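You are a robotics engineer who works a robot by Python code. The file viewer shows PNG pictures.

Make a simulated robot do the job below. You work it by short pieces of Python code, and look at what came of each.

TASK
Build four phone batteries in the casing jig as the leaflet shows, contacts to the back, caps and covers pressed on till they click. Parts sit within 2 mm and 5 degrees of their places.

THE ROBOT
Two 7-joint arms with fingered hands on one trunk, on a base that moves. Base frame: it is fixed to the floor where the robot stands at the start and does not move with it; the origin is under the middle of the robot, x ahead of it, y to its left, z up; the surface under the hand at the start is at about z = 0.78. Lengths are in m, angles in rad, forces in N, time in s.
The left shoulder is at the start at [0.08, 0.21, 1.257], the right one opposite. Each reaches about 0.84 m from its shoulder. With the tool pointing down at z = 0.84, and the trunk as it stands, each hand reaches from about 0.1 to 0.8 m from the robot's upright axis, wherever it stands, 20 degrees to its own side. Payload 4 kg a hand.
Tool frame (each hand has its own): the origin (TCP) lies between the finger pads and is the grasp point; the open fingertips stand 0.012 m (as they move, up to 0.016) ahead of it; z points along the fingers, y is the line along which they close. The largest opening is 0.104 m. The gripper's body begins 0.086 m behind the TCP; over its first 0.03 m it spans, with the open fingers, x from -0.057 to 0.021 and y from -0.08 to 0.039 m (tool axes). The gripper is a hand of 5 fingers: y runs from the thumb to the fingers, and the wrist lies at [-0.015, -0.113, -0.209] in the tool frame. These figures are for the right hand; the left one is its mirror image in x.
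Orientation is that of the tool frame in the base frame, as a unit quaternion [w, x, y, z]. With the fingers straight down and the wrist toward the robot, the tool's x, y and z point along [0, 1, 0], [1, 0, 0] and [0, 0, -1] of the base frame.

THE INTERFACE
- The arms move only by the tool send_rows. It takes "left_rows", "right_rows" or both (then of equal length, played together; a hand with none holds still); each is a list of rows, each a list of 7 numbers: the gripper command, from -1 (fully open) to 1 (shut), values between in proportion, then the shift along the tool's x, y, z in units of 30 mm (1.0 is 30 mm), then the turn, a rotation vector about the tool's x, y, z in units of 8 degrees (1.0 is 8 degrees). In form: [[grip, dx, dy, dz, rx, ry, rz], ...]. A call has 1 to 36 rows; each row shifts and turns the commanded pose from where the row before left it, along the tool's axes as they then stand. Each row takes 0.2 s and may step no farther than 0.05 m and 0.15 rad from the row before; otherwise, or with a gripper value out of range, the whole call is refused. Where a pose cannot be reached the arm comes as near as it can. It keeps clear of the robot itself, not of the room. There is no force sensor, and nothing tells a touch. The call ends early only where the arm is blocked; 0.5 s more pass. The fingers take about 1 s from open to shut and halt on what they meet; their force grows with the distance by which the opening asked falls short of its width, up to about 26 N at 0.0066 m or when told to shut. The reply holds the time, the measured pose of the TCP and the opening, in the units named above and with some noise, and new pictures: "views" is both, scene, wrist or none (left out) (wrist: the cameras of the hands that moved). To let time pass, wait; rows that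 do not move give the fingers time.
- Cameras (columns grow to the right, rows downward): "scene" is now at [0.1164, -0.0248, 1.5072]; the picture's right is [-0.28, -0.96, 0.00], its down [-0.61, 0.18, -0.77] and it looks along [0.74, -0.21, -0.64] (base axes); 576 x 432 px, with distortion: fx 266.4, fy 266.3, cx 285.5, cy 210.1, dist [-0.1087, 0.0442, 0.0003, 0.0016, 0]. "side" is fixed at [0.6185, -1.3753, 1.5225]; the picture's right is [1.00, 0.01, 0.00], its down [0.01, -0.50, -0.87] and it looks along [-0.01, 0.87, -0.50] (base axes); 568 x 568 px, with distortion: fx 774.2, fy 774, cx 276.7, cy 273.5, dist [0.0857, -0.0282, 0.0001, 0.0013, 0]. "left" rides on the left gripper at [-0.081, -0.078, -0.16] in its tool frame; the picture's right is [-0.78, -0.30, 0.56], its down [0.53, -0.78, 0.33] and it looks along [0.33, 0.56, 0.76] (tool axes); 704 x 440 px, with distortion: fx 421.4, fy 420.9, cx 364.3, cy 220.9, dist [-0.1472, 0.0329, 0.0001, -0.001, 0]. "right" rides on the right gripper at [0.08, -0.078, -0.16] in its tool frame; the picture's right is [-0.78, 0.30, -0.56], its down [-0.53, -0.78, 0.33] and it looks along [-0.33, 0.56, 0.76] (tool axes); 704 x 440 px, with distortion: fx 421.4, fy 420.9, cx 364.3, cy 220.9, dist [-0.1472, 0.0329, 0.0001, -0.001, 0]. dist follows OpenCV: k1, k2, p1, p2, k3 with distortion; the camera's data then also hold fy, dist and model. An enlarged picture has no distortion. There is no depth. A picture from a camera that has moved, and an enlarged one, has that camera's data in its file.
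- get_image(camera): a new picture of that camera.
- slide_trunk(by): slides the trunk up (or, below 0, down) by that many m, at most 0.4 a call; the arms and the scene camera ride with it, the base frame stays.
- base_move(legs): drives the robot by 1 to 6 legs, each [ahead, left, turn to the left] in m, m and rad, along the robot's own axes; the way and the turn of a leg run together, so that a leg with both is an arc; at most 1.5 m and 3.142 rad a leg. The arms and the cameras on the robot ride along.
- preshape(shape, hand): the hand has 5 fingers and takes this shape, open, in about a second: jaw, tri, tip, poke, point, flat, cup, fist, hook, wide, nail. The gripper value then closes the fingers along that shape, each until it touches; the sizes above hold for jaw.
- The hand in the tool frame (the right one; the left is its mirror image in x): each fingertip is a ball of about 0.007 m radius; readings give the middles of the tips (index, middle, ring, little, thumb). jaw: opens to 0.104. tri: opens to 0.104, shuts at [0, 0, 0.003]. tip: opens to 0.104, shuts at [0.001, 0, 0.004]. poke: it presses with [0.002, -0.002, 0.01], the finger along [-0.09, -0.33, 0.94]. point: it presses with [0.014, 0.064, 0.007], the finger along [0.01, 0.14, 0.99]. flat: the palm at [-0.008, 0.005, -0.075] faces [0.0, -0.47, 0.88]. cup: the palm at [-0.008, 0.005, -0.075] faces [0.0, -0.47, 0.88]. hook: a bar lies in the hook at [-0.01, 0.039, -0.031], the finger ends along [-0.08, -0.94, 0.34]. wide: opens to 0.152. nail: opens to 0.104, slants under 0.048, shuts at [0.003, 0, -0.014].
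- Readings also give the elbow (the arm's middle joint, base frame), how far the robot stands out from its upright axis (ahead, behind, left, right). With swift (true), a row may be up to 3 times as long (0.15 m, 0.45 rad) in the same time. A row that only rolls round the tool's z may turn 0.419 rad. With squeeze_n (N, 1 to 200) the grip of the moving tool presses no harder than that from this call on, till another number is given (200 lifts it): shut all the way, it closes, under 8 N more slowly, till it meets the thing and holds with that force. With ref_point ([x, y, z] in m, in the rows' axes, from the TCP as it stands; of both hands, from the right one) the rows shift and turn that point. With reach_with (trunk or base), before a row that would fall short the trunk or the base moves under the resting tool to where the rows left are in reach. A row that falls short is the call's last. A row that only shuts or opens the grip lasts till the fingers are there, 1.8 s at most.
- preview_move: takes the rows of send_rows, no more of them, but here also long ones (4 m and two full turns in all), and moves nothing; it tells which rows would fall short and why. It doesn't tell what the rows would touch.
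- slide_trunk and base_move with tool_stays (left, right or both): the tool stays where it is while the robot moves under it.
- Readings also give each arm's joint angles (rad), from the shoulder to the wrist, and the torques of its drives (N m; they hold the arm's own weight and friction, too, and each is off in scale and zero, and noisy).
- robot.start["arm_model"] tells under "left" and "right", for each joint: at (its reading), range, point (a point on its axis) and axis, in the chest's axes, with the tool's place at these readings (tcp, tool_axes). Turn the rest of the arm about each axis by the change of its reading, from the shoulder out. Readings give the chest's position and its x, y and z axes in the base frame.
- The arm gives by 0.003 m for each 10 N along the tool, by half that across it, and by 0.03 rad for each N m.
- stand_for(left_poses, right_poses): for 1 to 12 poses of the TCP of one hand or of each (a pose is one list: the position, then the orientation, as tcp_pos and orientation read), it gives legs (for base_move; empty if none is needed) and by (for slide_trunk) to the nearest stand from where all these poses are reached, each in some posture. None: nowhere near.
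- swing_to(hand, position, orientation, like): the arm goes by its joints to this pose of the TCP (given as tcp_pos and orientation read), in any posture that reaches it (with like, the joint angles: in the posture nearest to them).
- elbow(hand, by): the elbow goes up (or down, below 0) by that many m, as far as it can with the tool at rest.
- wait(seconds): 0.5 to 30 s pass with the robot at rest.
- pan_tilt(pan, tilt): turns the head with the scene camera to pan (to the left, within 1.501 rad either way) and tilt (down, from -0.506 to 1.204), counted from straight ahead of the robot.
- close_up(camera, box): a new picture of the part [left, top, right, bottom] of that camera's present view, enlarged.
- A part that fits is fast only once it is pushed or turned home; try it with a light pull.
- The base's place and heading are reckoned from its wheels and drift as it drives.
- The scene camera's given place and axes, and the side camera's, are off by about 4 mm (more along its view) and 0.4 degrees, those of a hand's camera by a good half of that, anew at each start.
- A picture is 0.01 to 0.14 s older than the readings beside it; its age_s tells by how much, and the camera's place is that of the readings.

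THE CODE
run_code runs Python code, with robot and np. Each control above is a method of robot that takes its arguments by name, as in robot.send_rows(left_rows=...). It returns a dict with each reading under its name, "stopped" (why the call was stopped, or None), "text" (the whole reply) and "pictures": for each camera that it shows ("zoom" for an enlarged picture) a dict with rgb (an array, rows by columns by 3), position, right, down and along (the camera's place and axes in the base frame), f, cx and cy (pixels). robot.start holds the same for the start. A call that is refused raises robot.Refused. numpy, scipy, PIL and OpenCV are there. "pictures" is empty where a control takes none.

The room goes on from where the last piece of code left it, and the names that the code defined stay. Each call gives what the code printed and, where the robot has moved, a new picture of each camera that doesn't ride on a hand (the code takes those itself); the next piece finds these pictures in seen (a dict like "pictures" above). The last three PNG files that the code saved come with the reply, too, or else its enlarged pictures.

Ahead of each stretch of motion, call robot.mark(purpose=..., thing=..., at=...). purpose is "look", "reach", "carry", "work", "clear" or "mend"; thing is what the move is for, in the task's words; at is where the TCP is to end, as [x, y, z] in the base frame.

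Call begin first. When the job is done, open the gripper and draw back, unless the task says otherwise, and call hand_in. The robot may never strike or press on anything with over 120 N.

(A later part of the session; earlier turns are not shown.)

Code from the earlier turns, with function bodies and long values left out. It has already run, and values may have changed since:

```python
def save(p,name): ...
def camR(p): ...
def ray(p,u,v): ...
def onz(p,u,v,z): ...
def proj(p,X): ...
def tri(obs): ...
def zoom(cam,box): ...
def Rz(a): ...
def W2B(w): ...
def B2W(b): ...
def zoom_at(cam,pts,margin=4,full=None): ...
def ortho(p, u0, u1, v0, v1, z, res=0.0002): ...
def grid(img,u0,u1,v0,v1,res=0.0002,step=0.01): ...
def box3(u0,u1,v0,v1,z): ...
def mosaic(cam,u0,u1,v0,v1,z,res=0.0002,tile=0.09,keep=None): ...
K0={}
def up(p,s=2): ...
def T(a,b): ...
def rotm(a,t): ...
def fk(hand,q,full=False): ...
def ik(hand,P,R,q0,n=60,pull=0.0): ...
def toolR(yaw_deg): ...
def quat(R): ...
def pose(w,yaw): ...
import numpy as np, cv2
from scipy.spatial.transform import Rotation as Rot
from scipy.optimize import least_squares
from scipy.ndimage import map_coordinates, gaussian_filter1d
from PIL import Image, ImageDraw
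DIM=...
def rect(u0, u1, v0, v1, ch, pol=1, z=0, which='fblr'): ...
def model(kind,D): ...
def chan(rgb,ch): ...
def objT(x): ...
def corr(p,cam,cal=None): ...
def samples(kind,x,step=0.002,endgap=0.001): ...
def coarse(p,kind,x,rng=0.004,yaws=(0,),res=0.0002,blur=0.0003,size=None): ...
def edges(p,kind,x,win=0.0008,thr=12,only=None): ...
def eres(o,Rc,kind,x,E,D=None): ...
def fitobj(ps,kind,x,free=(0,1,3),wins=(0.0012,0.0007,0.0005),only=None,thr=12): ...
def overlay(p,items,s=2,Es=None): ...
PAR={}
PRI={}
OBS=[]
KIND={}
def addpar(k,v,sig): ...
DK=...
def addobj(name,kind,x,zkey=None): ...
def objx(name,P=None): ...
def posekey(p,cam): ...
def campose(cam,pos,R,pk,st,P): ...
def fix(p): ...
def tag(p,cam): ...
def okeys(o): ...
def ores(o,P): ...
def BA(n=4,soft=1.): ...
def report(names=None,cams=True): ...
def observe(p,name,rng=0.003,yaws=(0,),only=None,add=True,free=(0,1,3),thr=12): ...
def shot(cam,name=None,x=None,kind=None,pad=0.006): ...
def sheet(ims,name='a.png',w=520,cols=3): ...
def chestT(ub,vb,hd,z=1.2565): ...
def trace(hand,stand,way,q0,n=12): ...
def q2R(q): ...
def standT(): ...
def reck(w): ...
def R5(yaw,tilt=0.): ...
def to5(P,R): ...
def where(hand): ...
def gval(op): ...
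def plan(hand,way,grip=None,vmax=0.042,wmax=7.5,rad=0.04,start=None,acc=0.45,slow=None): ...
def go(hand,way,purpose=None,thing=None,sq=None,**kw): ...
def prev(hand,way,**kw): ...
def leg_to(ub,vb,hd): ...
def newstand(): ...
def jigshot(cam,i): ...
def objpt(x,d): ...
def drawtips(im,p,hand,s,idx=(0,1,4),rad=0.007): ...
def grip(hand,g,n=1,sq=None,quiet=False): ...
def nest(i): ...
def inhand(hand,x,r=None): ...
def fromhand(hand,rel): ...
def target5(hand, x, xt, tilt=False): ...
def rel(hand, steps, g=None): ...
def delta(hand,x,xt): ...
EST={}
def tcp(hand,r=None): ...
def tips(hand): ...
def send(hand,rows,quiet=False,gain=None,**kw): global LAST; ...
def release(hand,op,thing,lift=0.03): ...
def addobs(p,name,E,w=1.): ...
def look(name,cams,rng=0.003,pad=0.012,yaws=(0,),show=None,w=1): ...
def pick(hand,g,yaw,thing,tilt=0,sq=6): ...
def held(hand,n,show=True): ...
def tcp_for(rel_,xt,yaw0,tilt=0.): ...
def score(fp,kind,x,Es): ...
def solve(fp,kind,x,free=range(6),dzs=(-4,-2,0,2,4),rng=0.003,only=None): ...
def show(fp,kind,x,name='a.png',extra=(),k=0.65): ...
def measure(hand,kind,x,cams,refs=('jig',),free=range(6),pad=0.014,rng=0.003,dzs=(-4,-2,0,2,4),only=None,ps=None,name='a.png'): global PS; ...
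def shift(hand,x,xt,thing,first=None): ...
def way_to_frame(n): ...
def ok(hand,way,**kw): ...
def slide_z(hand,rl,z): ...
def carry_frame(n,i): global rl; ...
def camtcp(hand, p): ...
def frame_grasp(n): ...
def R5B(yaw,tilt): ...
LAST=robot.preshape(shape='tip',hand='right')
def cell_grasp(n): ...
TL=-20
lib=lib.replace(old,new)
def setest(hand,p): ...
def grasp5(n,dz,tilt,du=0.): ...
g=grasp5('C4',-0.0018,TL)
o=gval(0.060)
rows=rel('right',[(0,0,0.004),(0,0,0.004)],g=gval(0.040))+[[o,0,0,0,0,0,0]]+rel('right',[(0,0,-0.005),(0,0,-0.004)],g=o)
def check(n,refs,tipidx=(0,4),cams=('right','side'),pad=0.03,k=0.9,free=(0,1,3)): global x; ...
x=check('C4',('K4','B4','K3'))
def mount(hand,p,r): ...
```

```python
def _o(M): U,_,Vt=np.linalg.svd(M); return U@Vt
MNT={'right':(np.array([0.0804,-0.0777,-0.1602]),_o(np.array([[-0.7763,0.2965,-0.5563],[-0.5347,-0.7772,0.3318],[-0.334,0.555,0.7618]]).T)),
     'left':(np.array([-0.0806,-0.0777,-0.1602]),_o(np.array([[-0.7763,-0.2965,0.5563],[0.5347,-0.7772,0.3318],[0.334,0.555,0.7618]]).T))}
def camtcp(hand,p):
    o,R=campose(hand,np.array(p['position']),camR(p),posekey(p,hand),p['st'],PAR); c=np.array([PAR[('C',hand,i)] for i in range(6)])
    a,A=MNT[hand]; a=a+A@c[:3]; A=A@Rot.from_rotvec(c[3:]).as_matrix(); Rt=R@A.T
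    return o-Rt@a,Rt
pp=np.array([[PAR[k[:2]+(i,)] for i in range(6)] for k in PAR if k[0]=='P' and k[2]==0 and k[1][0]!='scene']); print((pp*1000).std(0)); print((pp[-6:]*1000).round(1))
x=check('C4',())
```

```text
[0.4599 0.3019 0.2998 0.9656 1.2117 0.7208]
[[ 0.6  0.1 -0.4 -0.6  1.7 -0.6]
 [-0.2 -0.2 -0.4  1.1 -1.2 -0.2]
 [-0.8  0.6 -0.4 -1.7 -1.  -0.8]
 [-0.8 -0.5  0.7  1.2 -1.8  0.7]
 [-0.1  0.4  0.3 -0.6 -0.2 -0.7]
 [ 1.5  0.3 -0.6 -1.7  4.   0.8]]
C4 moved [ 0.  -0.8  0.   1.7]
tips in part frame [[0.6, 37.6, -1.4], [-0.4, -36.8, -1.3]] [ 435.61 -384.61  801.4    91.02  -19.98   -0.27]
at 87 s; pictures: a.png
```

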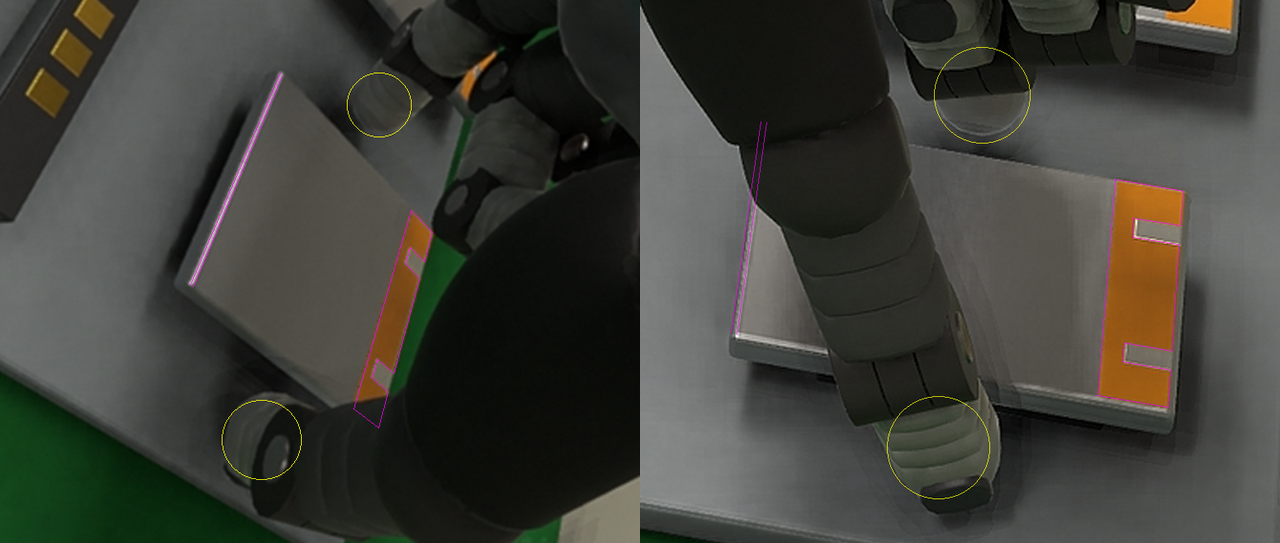

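```python
for k in PRI:
    if k[0]=='P' and k[1][0]!='scene': PRI[k]=(0.,0.0008 if k[2]<3 else 0.0022)
_addobs=addobs
def addobs(p,name,E,w=1.):
    if len(E)>=6 and p['cam'] in('left','right'):
        for i in range(6): addpar(('P',posekey(p,p['cam']),i),0,0.0008 if i<3 else 0.0022)
    _addobs(p,name,E,w)
send('right',rel('right',[(0,0,-0.0009),(0,0,0)])+[[1.,0,0,0,0,0,0]],squeeze_n=6); print(LAST['right_fingertips'])
x=check('C4',('K4','B4','K3'),free=range(6)); rl=inhand('right',x); print(np.degrees(x[3:]),rl[1]*1000)
```

```text
right 3 rows t=89.2 [ 435.67 -385.44  800.34   91.05  -19.93   -0.25] dev [ 0.2 -2.1 -0.4] [ 0.1  0.2 -0.1] open 0.0421 elb [ 0.1  -0.41  1.05] q [ 0.45  0.86  0.17  0.51  0.61 -1.35 -2.17]
[[0.0005, 0.0271, 0.0041], [-0.0085, -0.0036, -0.0515], [-0.0245, -0.0072, -0.0605], [-0.0363, -0.0064, -0.0657], [0.0008, -0.0306, 0.0036]]
C4 moved [-0.2 -1.3  0.1 -2.1]
tips in part frame [[-0.6, 28.5, -2.5], [-0.7, -29.2, -2.5]] [ 435.24 -385.18  800.69   91.06  -19.97   -0.27]
[ 0.7436  0.0272 -0.1997] [-0.8344 -1.4058  1.7344]
at 89 s; pictures: scene, side, a.png
```

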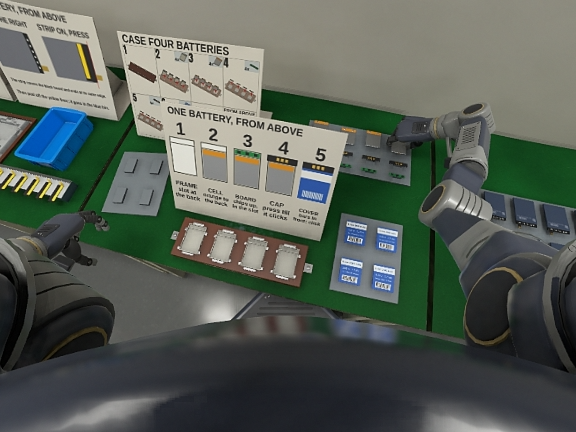

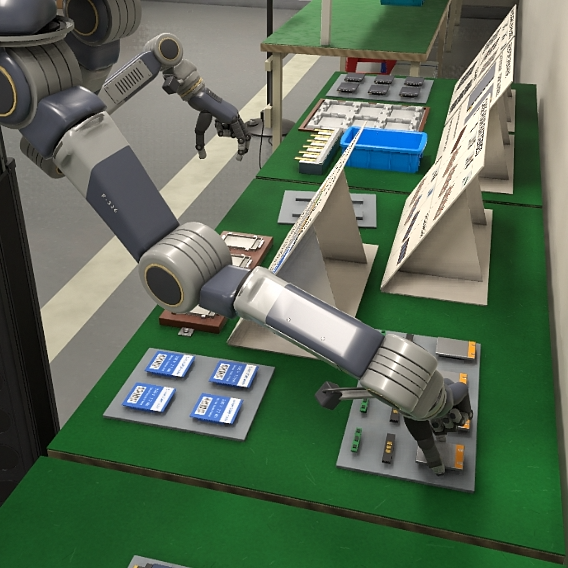

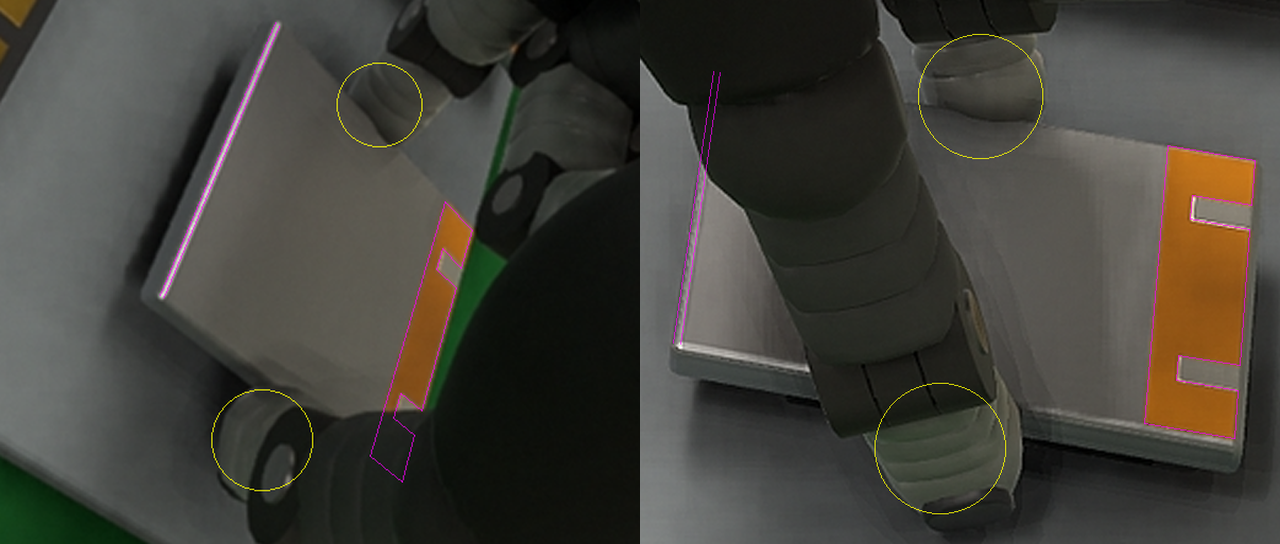

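```python
def pocket(i,z): 
    n=objx('N%d'%i); c=(-DIM['fL']/2+DIM['fw']+DIM['fL']/2-DIM['fs']-DIM['fw'])/2; q=objpt(n,[c,0,0]); return np.r_[q[:2],z,n[3]]
def way_in(t,lift=0.04,zc=0.852):
    w=to5(*tcp('right')); way=[(w[0],w[1],w[2]+lift,w[3],w[4])]
    if w[1]>-0.30: way+=[(w[0]-0.015,-0.31,zc,90,w[4])]
    way+=[(0.035,-0.30,zc,90,t[4])]
    return way+[(t[0],t[1],zc-0.008,t[3],t[4]),t]
t=tcp_for(rl,pocket(0,0.816),90,TL); way=way_in(t); print(t,ok('right',way,rad=0.04,slow=0.25))
if 'every' in ok('right',way,rad=0.04,slow=0.25)[1]:
    go('right',way,'carry','cell',rad=0.04,slow=0.25,acc=0.3); print(LAST['right_fingertips'])
    x=measure('right','cell',fromhand('right',rl),('right','side','scene'),refs=('N0','N1'),pad=0.02); print(pocket(0,0.816)*1000)
    setest('right',PS[0]); print(inhand('right',x)[1]*1000); show([fix(p) for p in PS],'cell',x,extra=[('frame',objx('N0'))],k=0.9)
```

```text
[ -0.0118   0.1301   0.8173  90.4695 -20.    ] (24, 'every row is in reach')
right 25 rows t=95.4 [-13.13 129.7  815.42  90.45 -20.02  -0.  ] dev [-1.8 -0.5 -2.7] [ 0.  -0.1  0.1] open 0.0418 elb [-0.   -0.28  0.99] q [-0.58  0.52 -0.99  1.3  -0.03 -1.02  0.18]
[[0.0005, 0.0271, 0.0041], [-0.0084, -0.0023, -0.0593], [-0.0264, -0.0038, -0.0652], [-0.0375, -0.0044, -0.0715], [0.0009, -0.0295, 0.0035]]
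cell u v z [-12.62 128.18 812.25] yaw,tilts [-0.23  0.19  0.59] [('right', 82, 0.05), ('side', 60, 0.11), ('scene', 20, 0.34)]
[-10.5273 128.6913 816.       2.2156]
[-0.1141 -1.7628  3.0333]
at 95 s; pictures: scene, side, a.png
```

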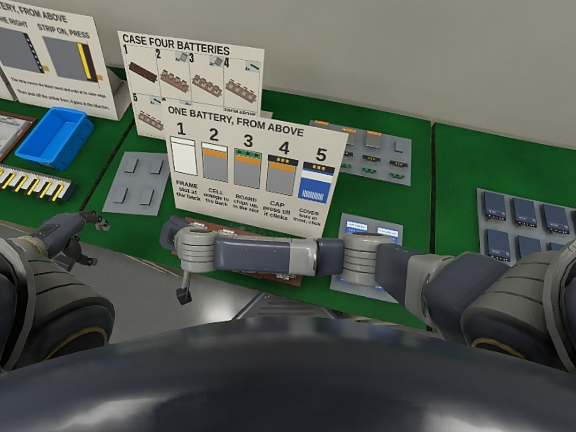

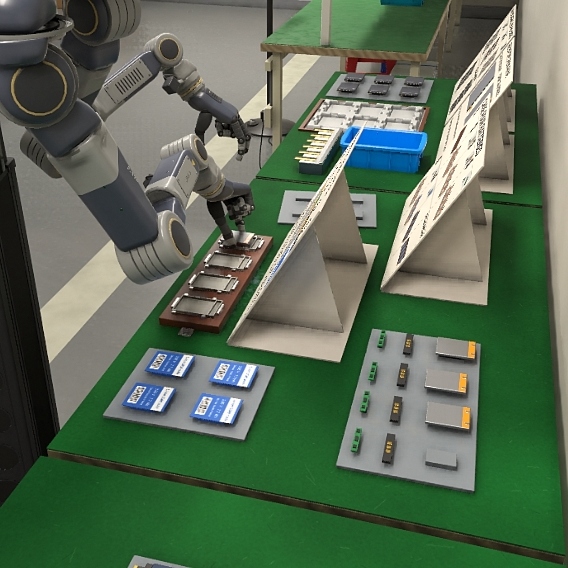

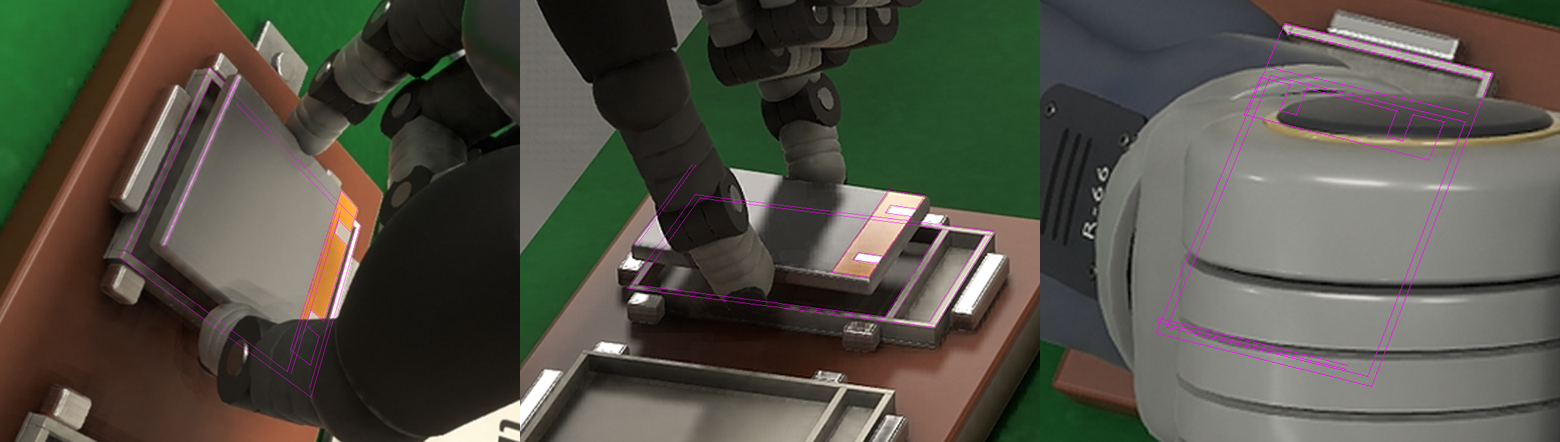

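```python
pk=posekey(PS[2],'scene'); OBS[:]=[o for o in OBS if o['pk']!=pk]
def meas(kind,x,refs,extra,cams=('right','side'),pad=0.02,dzs=(-2,0,2),k=0.9,free=range(6)):
    x=measure('right',kind,x,cams,refs=refs,pad=pad,dzs=dzs,free=free); setest('right',PS[0])
    fp=[fix(p) for p in PS]; ims=[]
    for p in fp:
        im=overlay(p,[(kind,x)]+[(KIND[n],objx(n)) for n in extra],2); R,t=objT(x); c=proj(p,np.array([m[0] for m in model(kind,DIM)])@R.T+t)*2
        m=(c.max(0)+c.min(0))/2; h=max(np.ptp(c[:,0]),np.ptp(c[:,1]))*k; ims.append(im.crop((m[0]-h,m[1]-h*.8,m[0]+h,m[1]+h*.8)))
    sheet(ims,'a.png',w=600)
    print('  in hand',(inhand('right',x)[1]*1000).round(1),'tips z',(tips('right')[[0,4],2]*1000).round(1),[(o['name'],len(o['E']),float(np.median(np.abs(ores(o,PAR))).round(2))) for o in OBS if o['pk']==posekey(PS[0],'right')])
    return x
def err(x,xt): e=np.r_[(x[:3]-xt[:3])*1000,np.degrees(x[3]-xt[3])].round(2); print('  off (u v z yaw)',e); return e
xt=pocket(0,0.8105); x=shift('right',x,xt,'cell')
x=meas('cell',x,('N0','N1'),('N0',)); err(x,pocket(0,0.8105))
```

```text
right 2 rows t=96.7 [-12.28 130.98 812.99  90.89 -20.06   0.05] dev [-1.4  1.3 -0.8] [ 0.  -0.  -0.1] open 0.0417 elb [-0.01 -0.28  0.99] q [-0.58  0.52 -0.99  1.29 -0.02 -1.01  0.17]
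cell u v z [-10.77 126.73 810.1 ] yaw,tilts [ 1.   -0.82  0.77] [('right', 82, 0.04), ('side', 44, 0.25)]
  in hand [-0.2 -1.9  1.8] tips z [807.7 808.8] [('N0', 111, 0.15), ('N1', 43, 1.73)]
  off (u v z yaw) [-0.26 -1.97 -0.4   0.86]
at 97 s; pictures: scene, side, a.png
```

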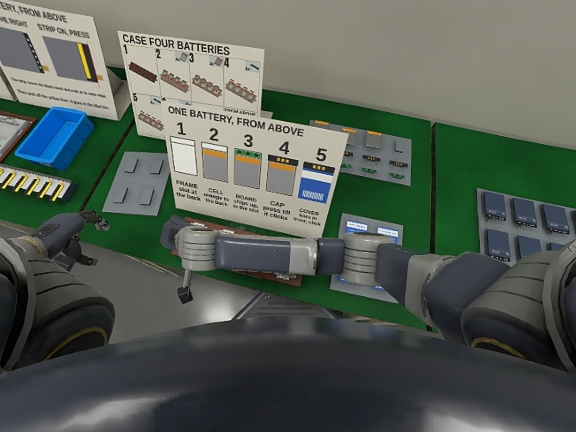

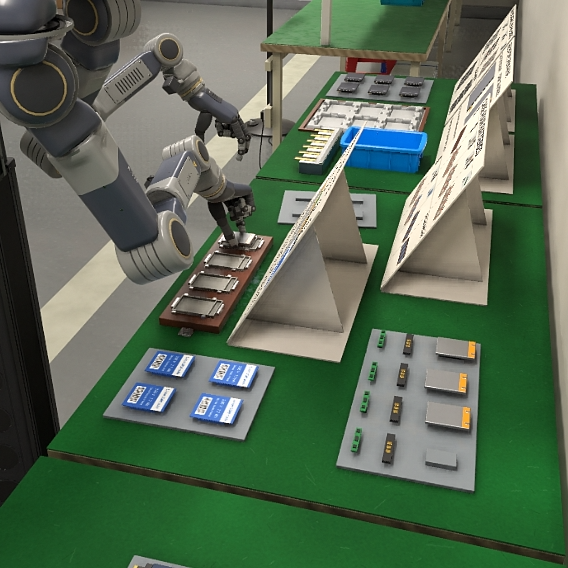

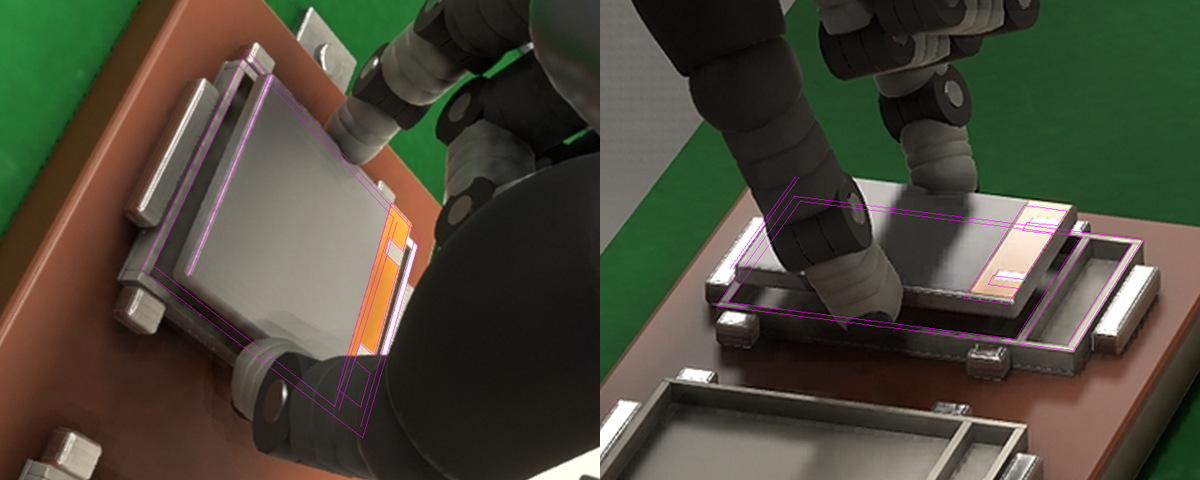

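```python
pk=posekey(PS[0],'right'); OBS[:]=[o for o in OBS if o['pk']!=pk]
for i in range(6): PAR[('P',pk,i)]=0.
BA(4)
p=PS[0]; overlay(fix(p),[('frame',objx('N0')),('frame',objx('N1')),('jig',objx('jig'))],2).save('a.png')
pf=tag(robot.get_image(camera='right')['pictures']['right'],'right'); overlay(fix(pf),[('frame',objx('N0')),('frame',objx('N1')),('jig',objx('jig'))],2).save('b.png')
```

```text
at 97 s; pictures: a.png, b.png
```

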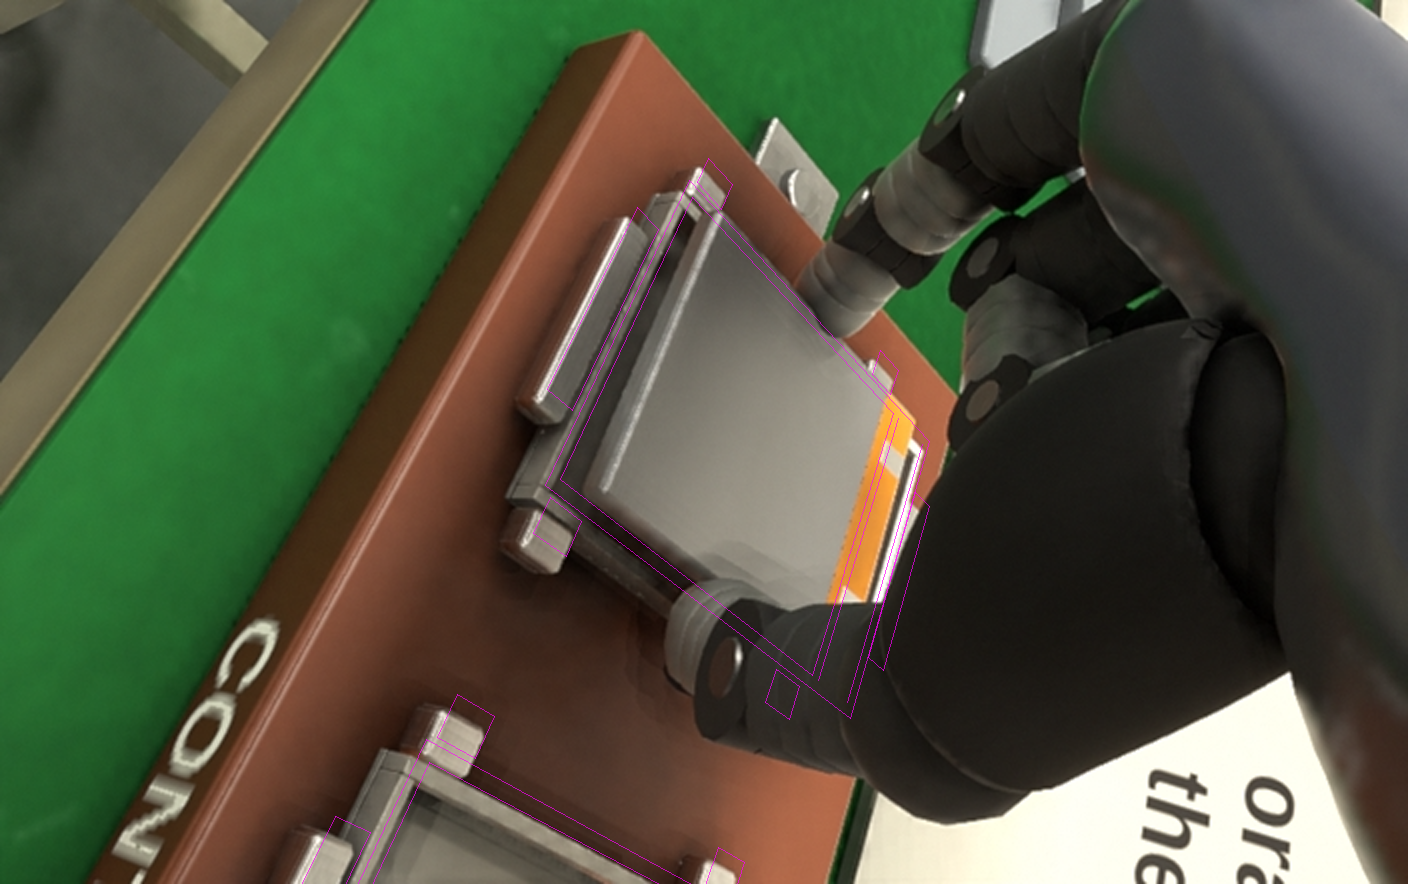

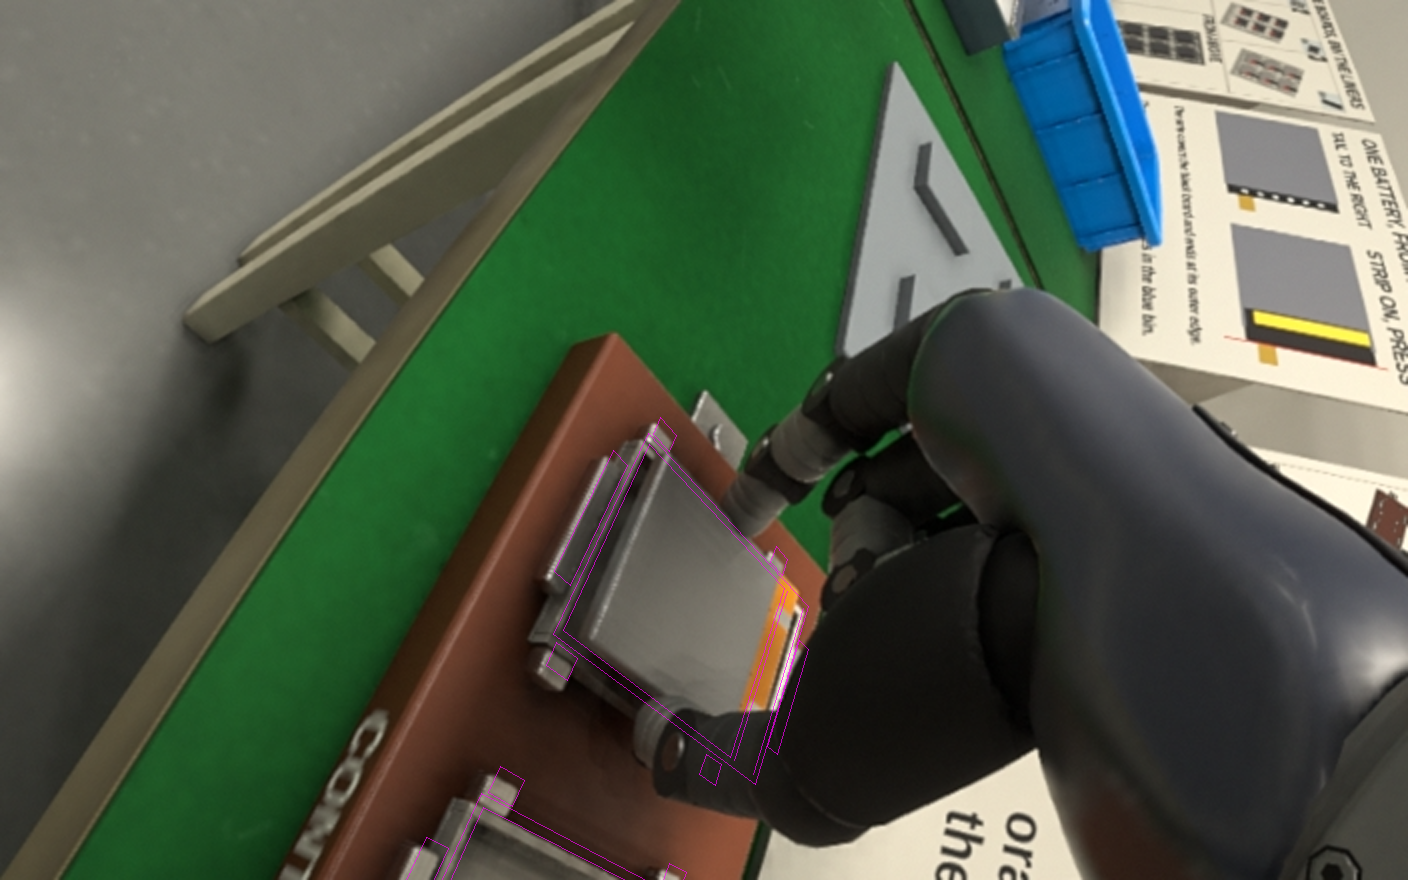

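```python
_chan0=chan
def chan(rgb,ch):
    if ch in('lum','any','blue'):
        f=rgb.astype(np.float32); I=f[...,2] if ch=='blue' else f.mean(2); return 90*np.log(I+12)
    return _chan0(rgb,ch)
BOX={'cell':(0.061,0.047,0.005),'board':(0.008,0.047,0.002),'cap':(0.012,0.055,0.005),'cover':(0.0645,0.055,0.001),'frame':(0.077,0.052,0.006)}
def occl(p,parts,grow=0.0015):
    m=np.zeros(p['rgb'].shape[:2],np.uint8)
    for kind,x in parts:
        L,W,H=BOX[kind]; R,t=objT(x); c=np.array([[a*(L/2+grow),b*(W/2+grow),z] for a in(1,-1) for b in(1,-1) for z in(grow/2,-H-grow/2)])@R.T+t
        cv2.fillConvexPoly(m,cv2.convexHull(proj(p,c).astype(np.int32)),1)
    return m
def handmask(p,hand='right'):
    # fingers and palm as capsules in the tool frame
    m=np.zeros(p['rgb'].shape[:2],np.uint8); P,R=camtcp(hand,RAW) if p['cam']==hand else tcp(hand); ft=np.array(LAST[hand+'_fingertips'])
    caps=[(ft[4],ft[4]+[0,-0.006,-0.02],0.011),(ft[4]+[0,-0.006,-0.02],[0,-0.036,-0.05],0.012),([0,-0.036,-0.05],[-0.004,-0.028,-0.085],0.018),(ft[0],ft[0]+[0,0.014,-0.018],0.009),(ft[0]+[0,0.014,-0.018],[0.003,0.03,-0.06],0.011),(ft[1],[-0.012,0.02,-0.04],0.012),([0,0.02,-0.08],[-0.005,-0.03,-0.11],0.022)]
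    for a,b,r in caps:
        for s in np.linspace(0,1,12):
            X=P+R@(np.array(a)*(1-s)+np.array(b)*s); d=(X-p['position'])@p['along']
            if d>0.03: c=proj(p,X)[0]; cv2.circle(m,(int(c[0]),int(c[1])),int(r*p['f']/d),1,-1)
    return m
def register(p,refs,parts=(),rng=0.004,keep=True,dbg=None):
    global RAW; RAW=p; cam=p['cam']; pk=posekey(p,cam)
    for i in range(6): addpar(('P',pk,i),0,(0.001 if i<3 else 0.0025) if cam!='scene' else (0.0005 if i<3 else 0.001))
    OBS[:]=[o for o in OBS if o['pk']!=pk or o['name'] not in refs]
    q=fix(p); M=occl(q,parts)|handmask(q); H,Wd=M.shape
    def vis(q,X):
        uv=proj(q,X); i=np.round(uv).astype(int); o=(i[:,0]>3)&(i[:,0]<Wd-4)&(i[:,1]>3)&(i[:,1]<H-4)&((X-q['position'])@q['along']>0.05)
        o[o]=M[i[o,1],i[o,0]]==0; return o
    A=[];N=[];CH=[];PO=[]
    for n in refs:
        R,t=objT(objx(n)); S=samples(KIND[n],objx(n)); X=np.array([s[1] for s in S])@R.T+t; o=vis(q,X)
        A+=list(X[o]); N+=list((np.array([s[3] for s in S])@R.T)[o]); CH+=[s[4] for s,k in zip(S,o) if k]; PO+=[s[5] for s,k in zip(S,o) if k]
    A=np.array(A);N=np.array(N);CH=np.array(CH);PO=np.array(PO); px=np.linalg.norm(A.mean(0)-q['position'])/q['f']
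    C={c:cv2.GaussianBlur(chan(p['rgb'],c),(0,0),max(0.6,0.0002/px)) for c in set(CH)}; best=(-1,)
    if rng:
        u0=proj(q,A-N*0.0004); u1=proj(q,A+N*0.0004); st=np.arange(-rng,rng+1e-9,0.0002)/px; sc=np.zeros((len(st),len(st)))
        DX,DY=np.meshgrid(st,st)
        for c in C:
            k=CH==c; f=lambda u:map_coordinates(C[c],[u[k,1,None]+DY.ravel(),u[k,0,None]+DX.ravel()],order=1,mode='nearest')
            g=(f(u1)-f(u0)); g=np.abs(g) if c=='any' else np.maximum(g*PO[k,None],0); sc+=np.sqrt(np.minimum(g,40)).sum(0).reshape(DX.shape)
        i=np.unravel_index(sc.argmax(),sc.shape); PAR[('P',pk,3)]+=DY[i]/q['f']*0.5; PAR[('P',pk,4)]-=DX[i]/q['f']*0.5; PAR[('P',pk,0)]-=DX[i]*px*0.5; PAR[('P',pk,1)]-=DY[i]*px*0.5
    ks=[('P',pk,i) for i in range(6)]; sg=np.array([PRI[k][1] for k in ks])
    for win in (0.0009,0.0006,0.0004,0.0004):
        q=fix(p); Es={}
        for n in refs:
            E=edges(q,KIND[n],objx(n),win,thr=9); i=np.round(E[:,4:6]).astype(int); Es[n]=E[M[i[:,1],i[:,0]]==0]
        def f(a):
            for k,v in zip(ks,a*sg): PAR[k]=v
            o,R=campose(cam,np.array(p['position']),camR(p),pk,p['st'],PAR)
            r=np.concatenate([eres(o,R,KIND[n],objx(n),E)*(0.5 if n=='jig' else 1) for n,E in Es.items() if len(E)])
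            c=max(0.08,win*150); return np.r_[np.sign(r)*np.sqrt(np.log1p((r/c)**2))*c/0.25,a]
        s=least_squares(f,np.array([PAR[k] for k in ks])/sg); f(s.x)
    q=fix(p); info=[]
    for n,E in Es.items():
        if len(E):
            r=np.abs(eres(q['position'],camR(q),KIND[n],objx(n),E)); info.append((n,len(E),float(np.median(r).round(2))))
            if keep: addobs(p,n,E[r<0.4])
    print('  reg',cam,(s.x*sg*1000).round(1),info)
    if dbg:
        im=overlay(q,[(KIND[n],objx(n)) for n in refs],2,np.vstack(list(Es.values()))); a=np.array(im); a[cv2.resize(M,None,fx=2,fy=2)>0,2]=140; Image.fromarray(a).save(dbg)
xg=np.r_[pocket(0,0.8105),0,0]
register(PS[0],('N0','N1','jig'),[('cell',xg)],dbg='b.png')
x=measure('right','cell',xg,None,ps=PS,dzs=(-2,0,2)); err(x,pocket(0,0.8105)); setest('right',PS[0]); print(inhand('right',x)[1]*1000,tips('right')[[0,4]]*1000)
```

```text
reg right [ 1.2 -1.   1.1  1.4  1.3 -0.3] [('N0', 68, 0.08), ('N1', 42, 0.08), ('jig', 47, 0.21)]
cell u v z [-10.61 128.86 810.46] yaw,tilts [ 1.   -0.68  0.47] [('right', 82, 0.04), ('side', 60, 0.06)]
  off (u v z yaw) [-0.1   0.16 -0.04  0.87]
[-0.5169 -1.5022  2.4989] [[-11.5079 157.4436 808.5545]
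 [-10.765   99.8499 809.6408]]
at 97 s; pictures: b.png, a.png
```

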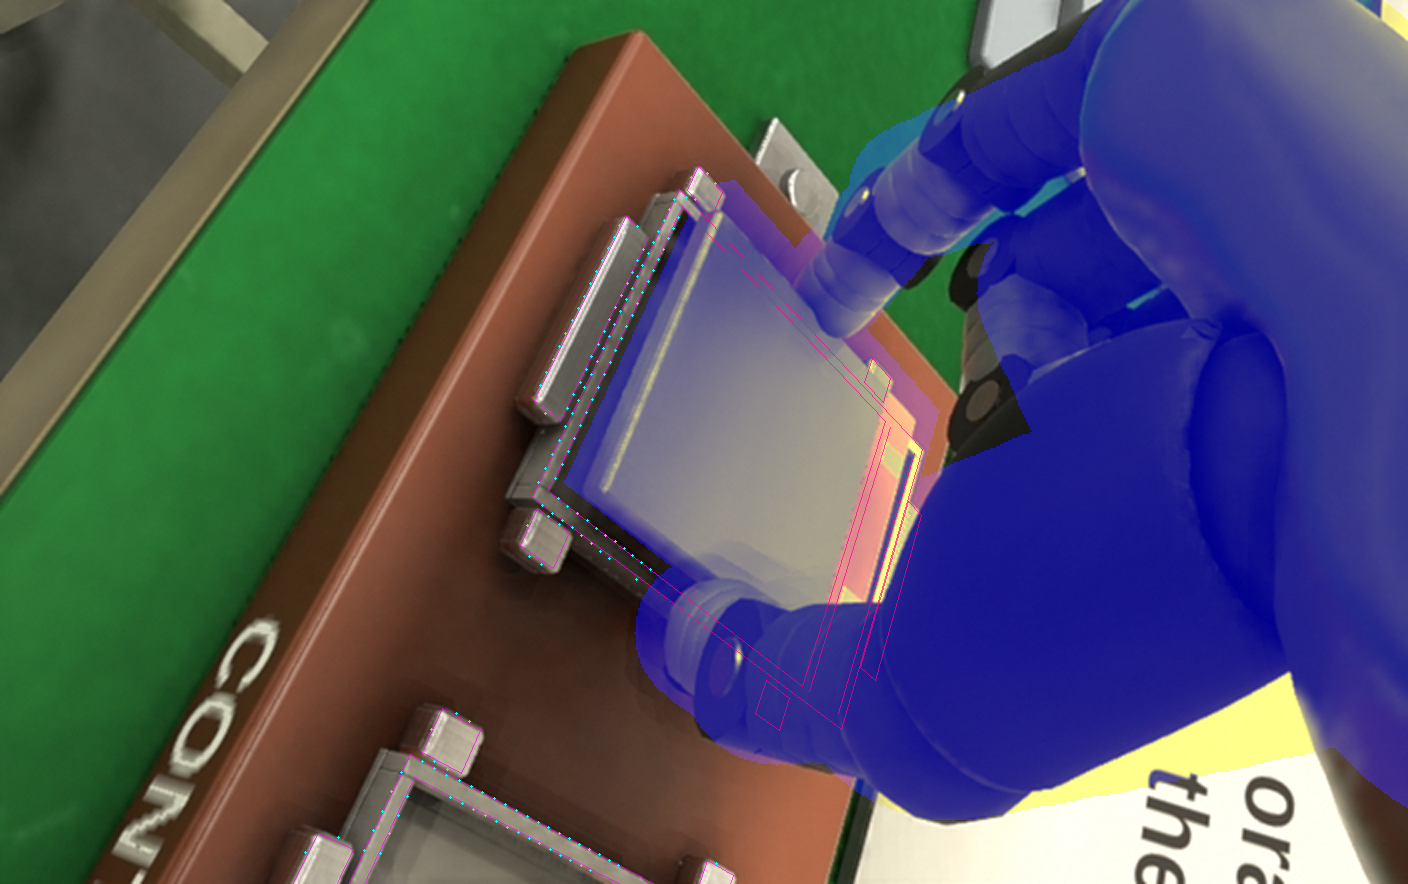

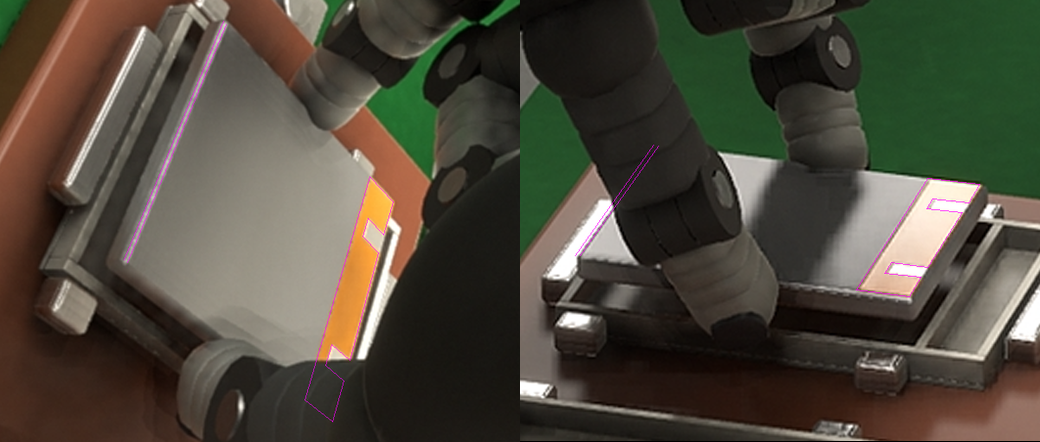

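```python
lib=lib.replace("""which='fb',z=-0.0002)""","""which='fb',z=-0.0002)
        e+=rect(-0.0285,0.019,0,D['cs'],'any',which='l',z=-0.00024)""")
_D=dict(DIM); _c=chan; exec(lib); DIM.update(_D); chan=_c; DIM['cs']=0.0232; addpar(('D','cs'),0.0232,0.0003); DK['cell'].append('cs')
for o in OBS:
    if KIND[o['name']]=='cell': o.pop('J',None)
for n in ['C1','C2','C3']:
    p=shot('side',n,pad=0.01); xx,E,q=observe(p,n,rng=0,add=False); r_=eres(fix(p)['position'],camR(fix(p)),'cell',xx,E); print(n,q,(E[:,0]==14).sum(),np.median(r_[E[:,0]==14]).round(2),len(model('cell',DIM)))
x=measure('right','cell',xg,None,ps=PS,dzs=(-1,0,1)); err(x,pocket(0,0.8105))
for p in PS:
    xx,Es,q=fitobj([fix(p)],'cell',x,free=(0,1,3)); print(p['cam'],np.degrees(xx[3]),q)
    r_=eres(fix(p)['position'],camR(fix(p)),'cell',x,Es[0]); print([(int(i),round(float(np.median(r_[Es[0][:,0]==i])),2)) for i in np.unique(Es[0][:,0])])
```

```text
C1 (114, 0.042) 22 0.02 15
C2 (93, 0.051) 1 0.33 15
C3 (114, 0.067) 22 0.05 15
cell u v z [-10.62 128.81 810.47] yaw,tilts [ 0.99 -0.68  0.48] [('right', 101, 0.05), ('side', 74, 0.05)]
  off (u v z yaw) [-0.11  0.12 -0.03  0.87]
right 0.9876669228511514 (102, 0.054)
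[(0, 0.01), (1, 0.15), (4, -0.02), (5, -0.01), (6, -0.04), (7, -0.06), (8, -0.01), (9, -0.08), (10, -0.12), (12, -0.13), (13, -0.05), (14, 0.03)]
side 0.9768284430674395 (74, 0.056)
[(0, 0.01), (1, -0.28), (2, 0.01), (3, -0.28), (4, -0.43), (5, -0.47), (6, 0.47), (7, 0.0), (8, 0.07), (9, 0.34), (10, 0.0), (11, 0.11), (13, 0.39), (14, -0.03)]
at 97 s; pictures: a.png
```

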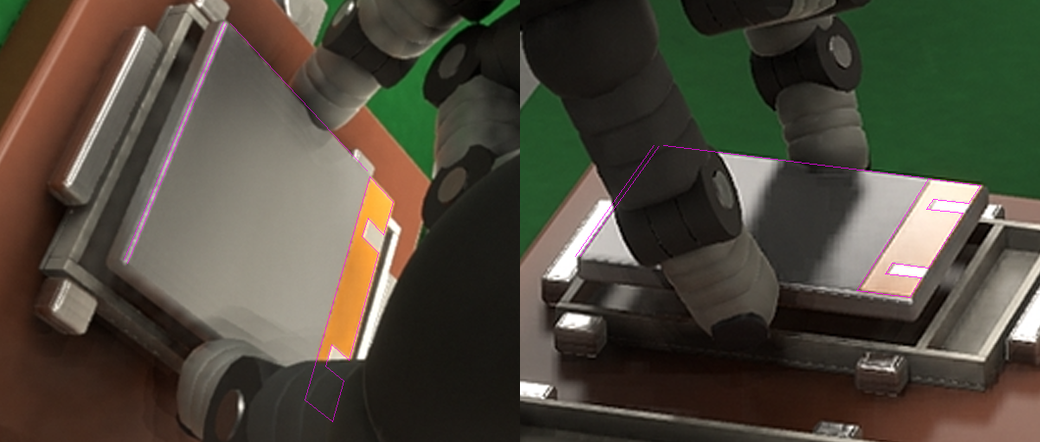

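```python
def meas(kind,x,refs,extra,cams=('right','side'),pad=0.022,dzs=(-2,0,2),k=0.9,free=range(6),others=(),dbg=None):
    x=np.r_[x,np.zeros(6-len(x))]; ps=[shot(c,x=x,kind=kind,pad=pad) for c in cams]
    for p in ps:
        if p['cam']!='side': register(p,refs,[(kind,x)]+list(others),dbg=dbg if p['cam']=='right' else None)
    x=measure('right',kind,x,cams,ps=ps,dzs=dzs,free=free); setest('right',PS[0])
    fp=[fix(p) for p in PS]; ims=[]
    for p in fp:
        im=overlay(p,[(kind,x)]+[(KIND[n],objx(n)) for n in extra],2); R,t=objT(x); c=proj(p,np.array([m[0] for m in model(kind,DIM)])@R.T+t)*2
        m=(c.max(0)+c.min(0))/2; h=max(np.ptp(c[:,0]),np.ptp(c[:,1]))*k; ims.append(im.crop((m[0]-h,m[1]-h*.8,m[0]+h,m[1]+h*.8)))
    sheet(ims,'a.png',w=560)
    print('  in hand',(inhand('right',x)[1]*1000).round(1),'tips z',(tips('right')[[0,4],2]*1000).round(1))
    return x
xt=pocket(0,0.8105); x=shift('right',x,xt,'cell')
x=meas('cell',x,('N0','N1','jig'),('N0',),dzs=(-1,0,1)); e=err(x,xt)
```

```text
right 2 rows t=97.3 [-11.   129.64 812.59  90.15 -20.11   0.16] dev [ 2.1 -1.5 -0.2] [ 0.1 -0.  -0.2] open 0.0417 elb [-0.   -0.28  0.99] q [-0.58  0.52 -0.99  1.29 -0.03 -1.02  0.18]
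  reg right [ 0.8 -0.4  0.8  1.   0.1 -1. ] [('N0', 69, 0.08), ('N1', 57, 0.1), ('jig', 52, 0.23)]
cell u v z [ -9.71 128.36 810.44] yaw,tilts [ 0.42 -0.72  0.51] [('right', 98, 0.06), ('side', 75, 0.07)]
  in hand [-0.4 -1.7  2.4] tips z [808.5 809.6]
  off (u v z yaw) [ 0.8  -0.34 -0.06  0.29]
at 97 s; pictures: scene, side, a.png
```

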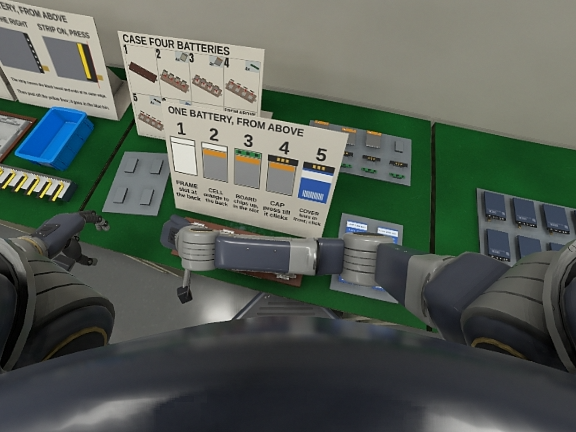

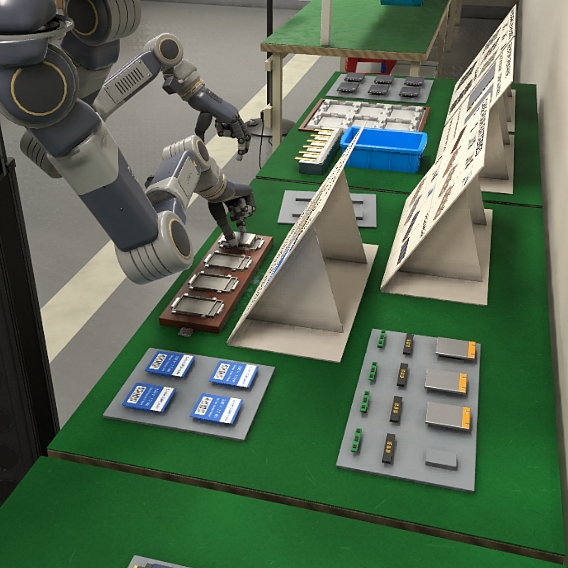

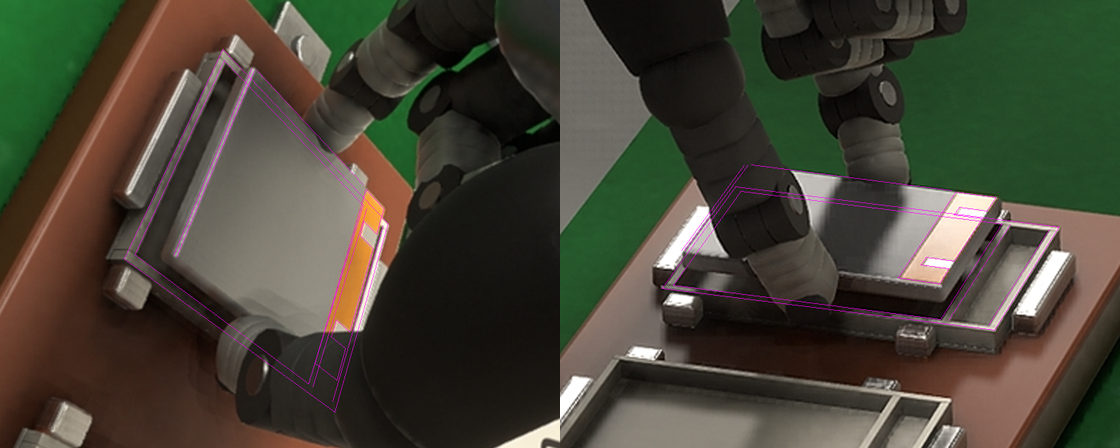

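```python
def trim(x,xt,thing,gain=1.,dz=None):
    d=(xt[:3]-x[:3])*gain
    if dz is not None: d[2]=dz
    robot.mark(purpose='carry',thing=thing,at=reck(to5(*tcp('right'))[:3]+d)); send('right',rel('right',[d])); y=np.array(x); y[:3]+=d; return y
x=trim(x,xt,'cell',0.85,dz=-0.0003)
x=meas('cell',x,('N0','N1','jig'),('N0',),dzs=(-1,0,1)); e=err(x,xt)
if max(abs(e[0])+abs(e[3])*0.4,abs(e[1])+abs(e[3])*0.5)<0.55:
    release('right',0.056,'cell')
    x=meas('cell',pocket(0,0.8022),('N0','N1','jig'),('N0',),dzs=(0,2,4)); e=err(x,pocket(0,0.8022))
```

```text
right 1 rows t=98.0 [-12.09 130.24 812.35  90.22 -20.08   0.17] dev [-1.1 -0.2  0.2] [0.1 0.1 0.1] open 0.0417 elb [-0.   -0.27  0.99] q [-0.59  0.52 -0.99  1.29 -0.03 -1.02  0.19]
  reg right [-0.7 -0.3  1.3  0.7 -1.9 -0.3] [('N0', 37, 0.02), ('N1', 55, 0.1), ('jig', 52, 0.2)]
cell u v z [-10.88 128.73 810.03] yaw,tilts [-0.02 -0.93  0.46] [('right', 102, 0.07), ('side', 76, 0.11)]
  in hand [-0.6 -1.6  2.6] tips z [808.2 809.4]
  off (u v z yaw) [-0.37  0.04 -0.47 -0.15]
right 1 rows t=99.5 [-12.41 130.06 812.55  90.17 -20.06   0.2 ] dev [-0.2 -0.6  0.6] [-0.   0.1  0.1] open 0.057 elb [-0.   -0.27  0.99] q [-0.58  0.52 -0.99  1.29 -0.03 -1.02  0.19]
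  reg right [ 0.2 -0.7  0.6  1.3  0.5  0.5] [('N0', 17, 0.09), ('N1', 52, 0.08), ('jig', 42, 0.12)]
cell u v z [-10.82 128.78 802.29] yaw,tilts [-0.02 -0.03  0.27] [('right', 95, 0.03), ('side', 81, 0.1)]
  in hand [ 2.7 -1.1 10. ] tips z [808.2 810.3]
  off (u v z yaw) [-0.31  0.09  0.09 -0.14]
at 99 s; pictures: scene, side, a.png
```

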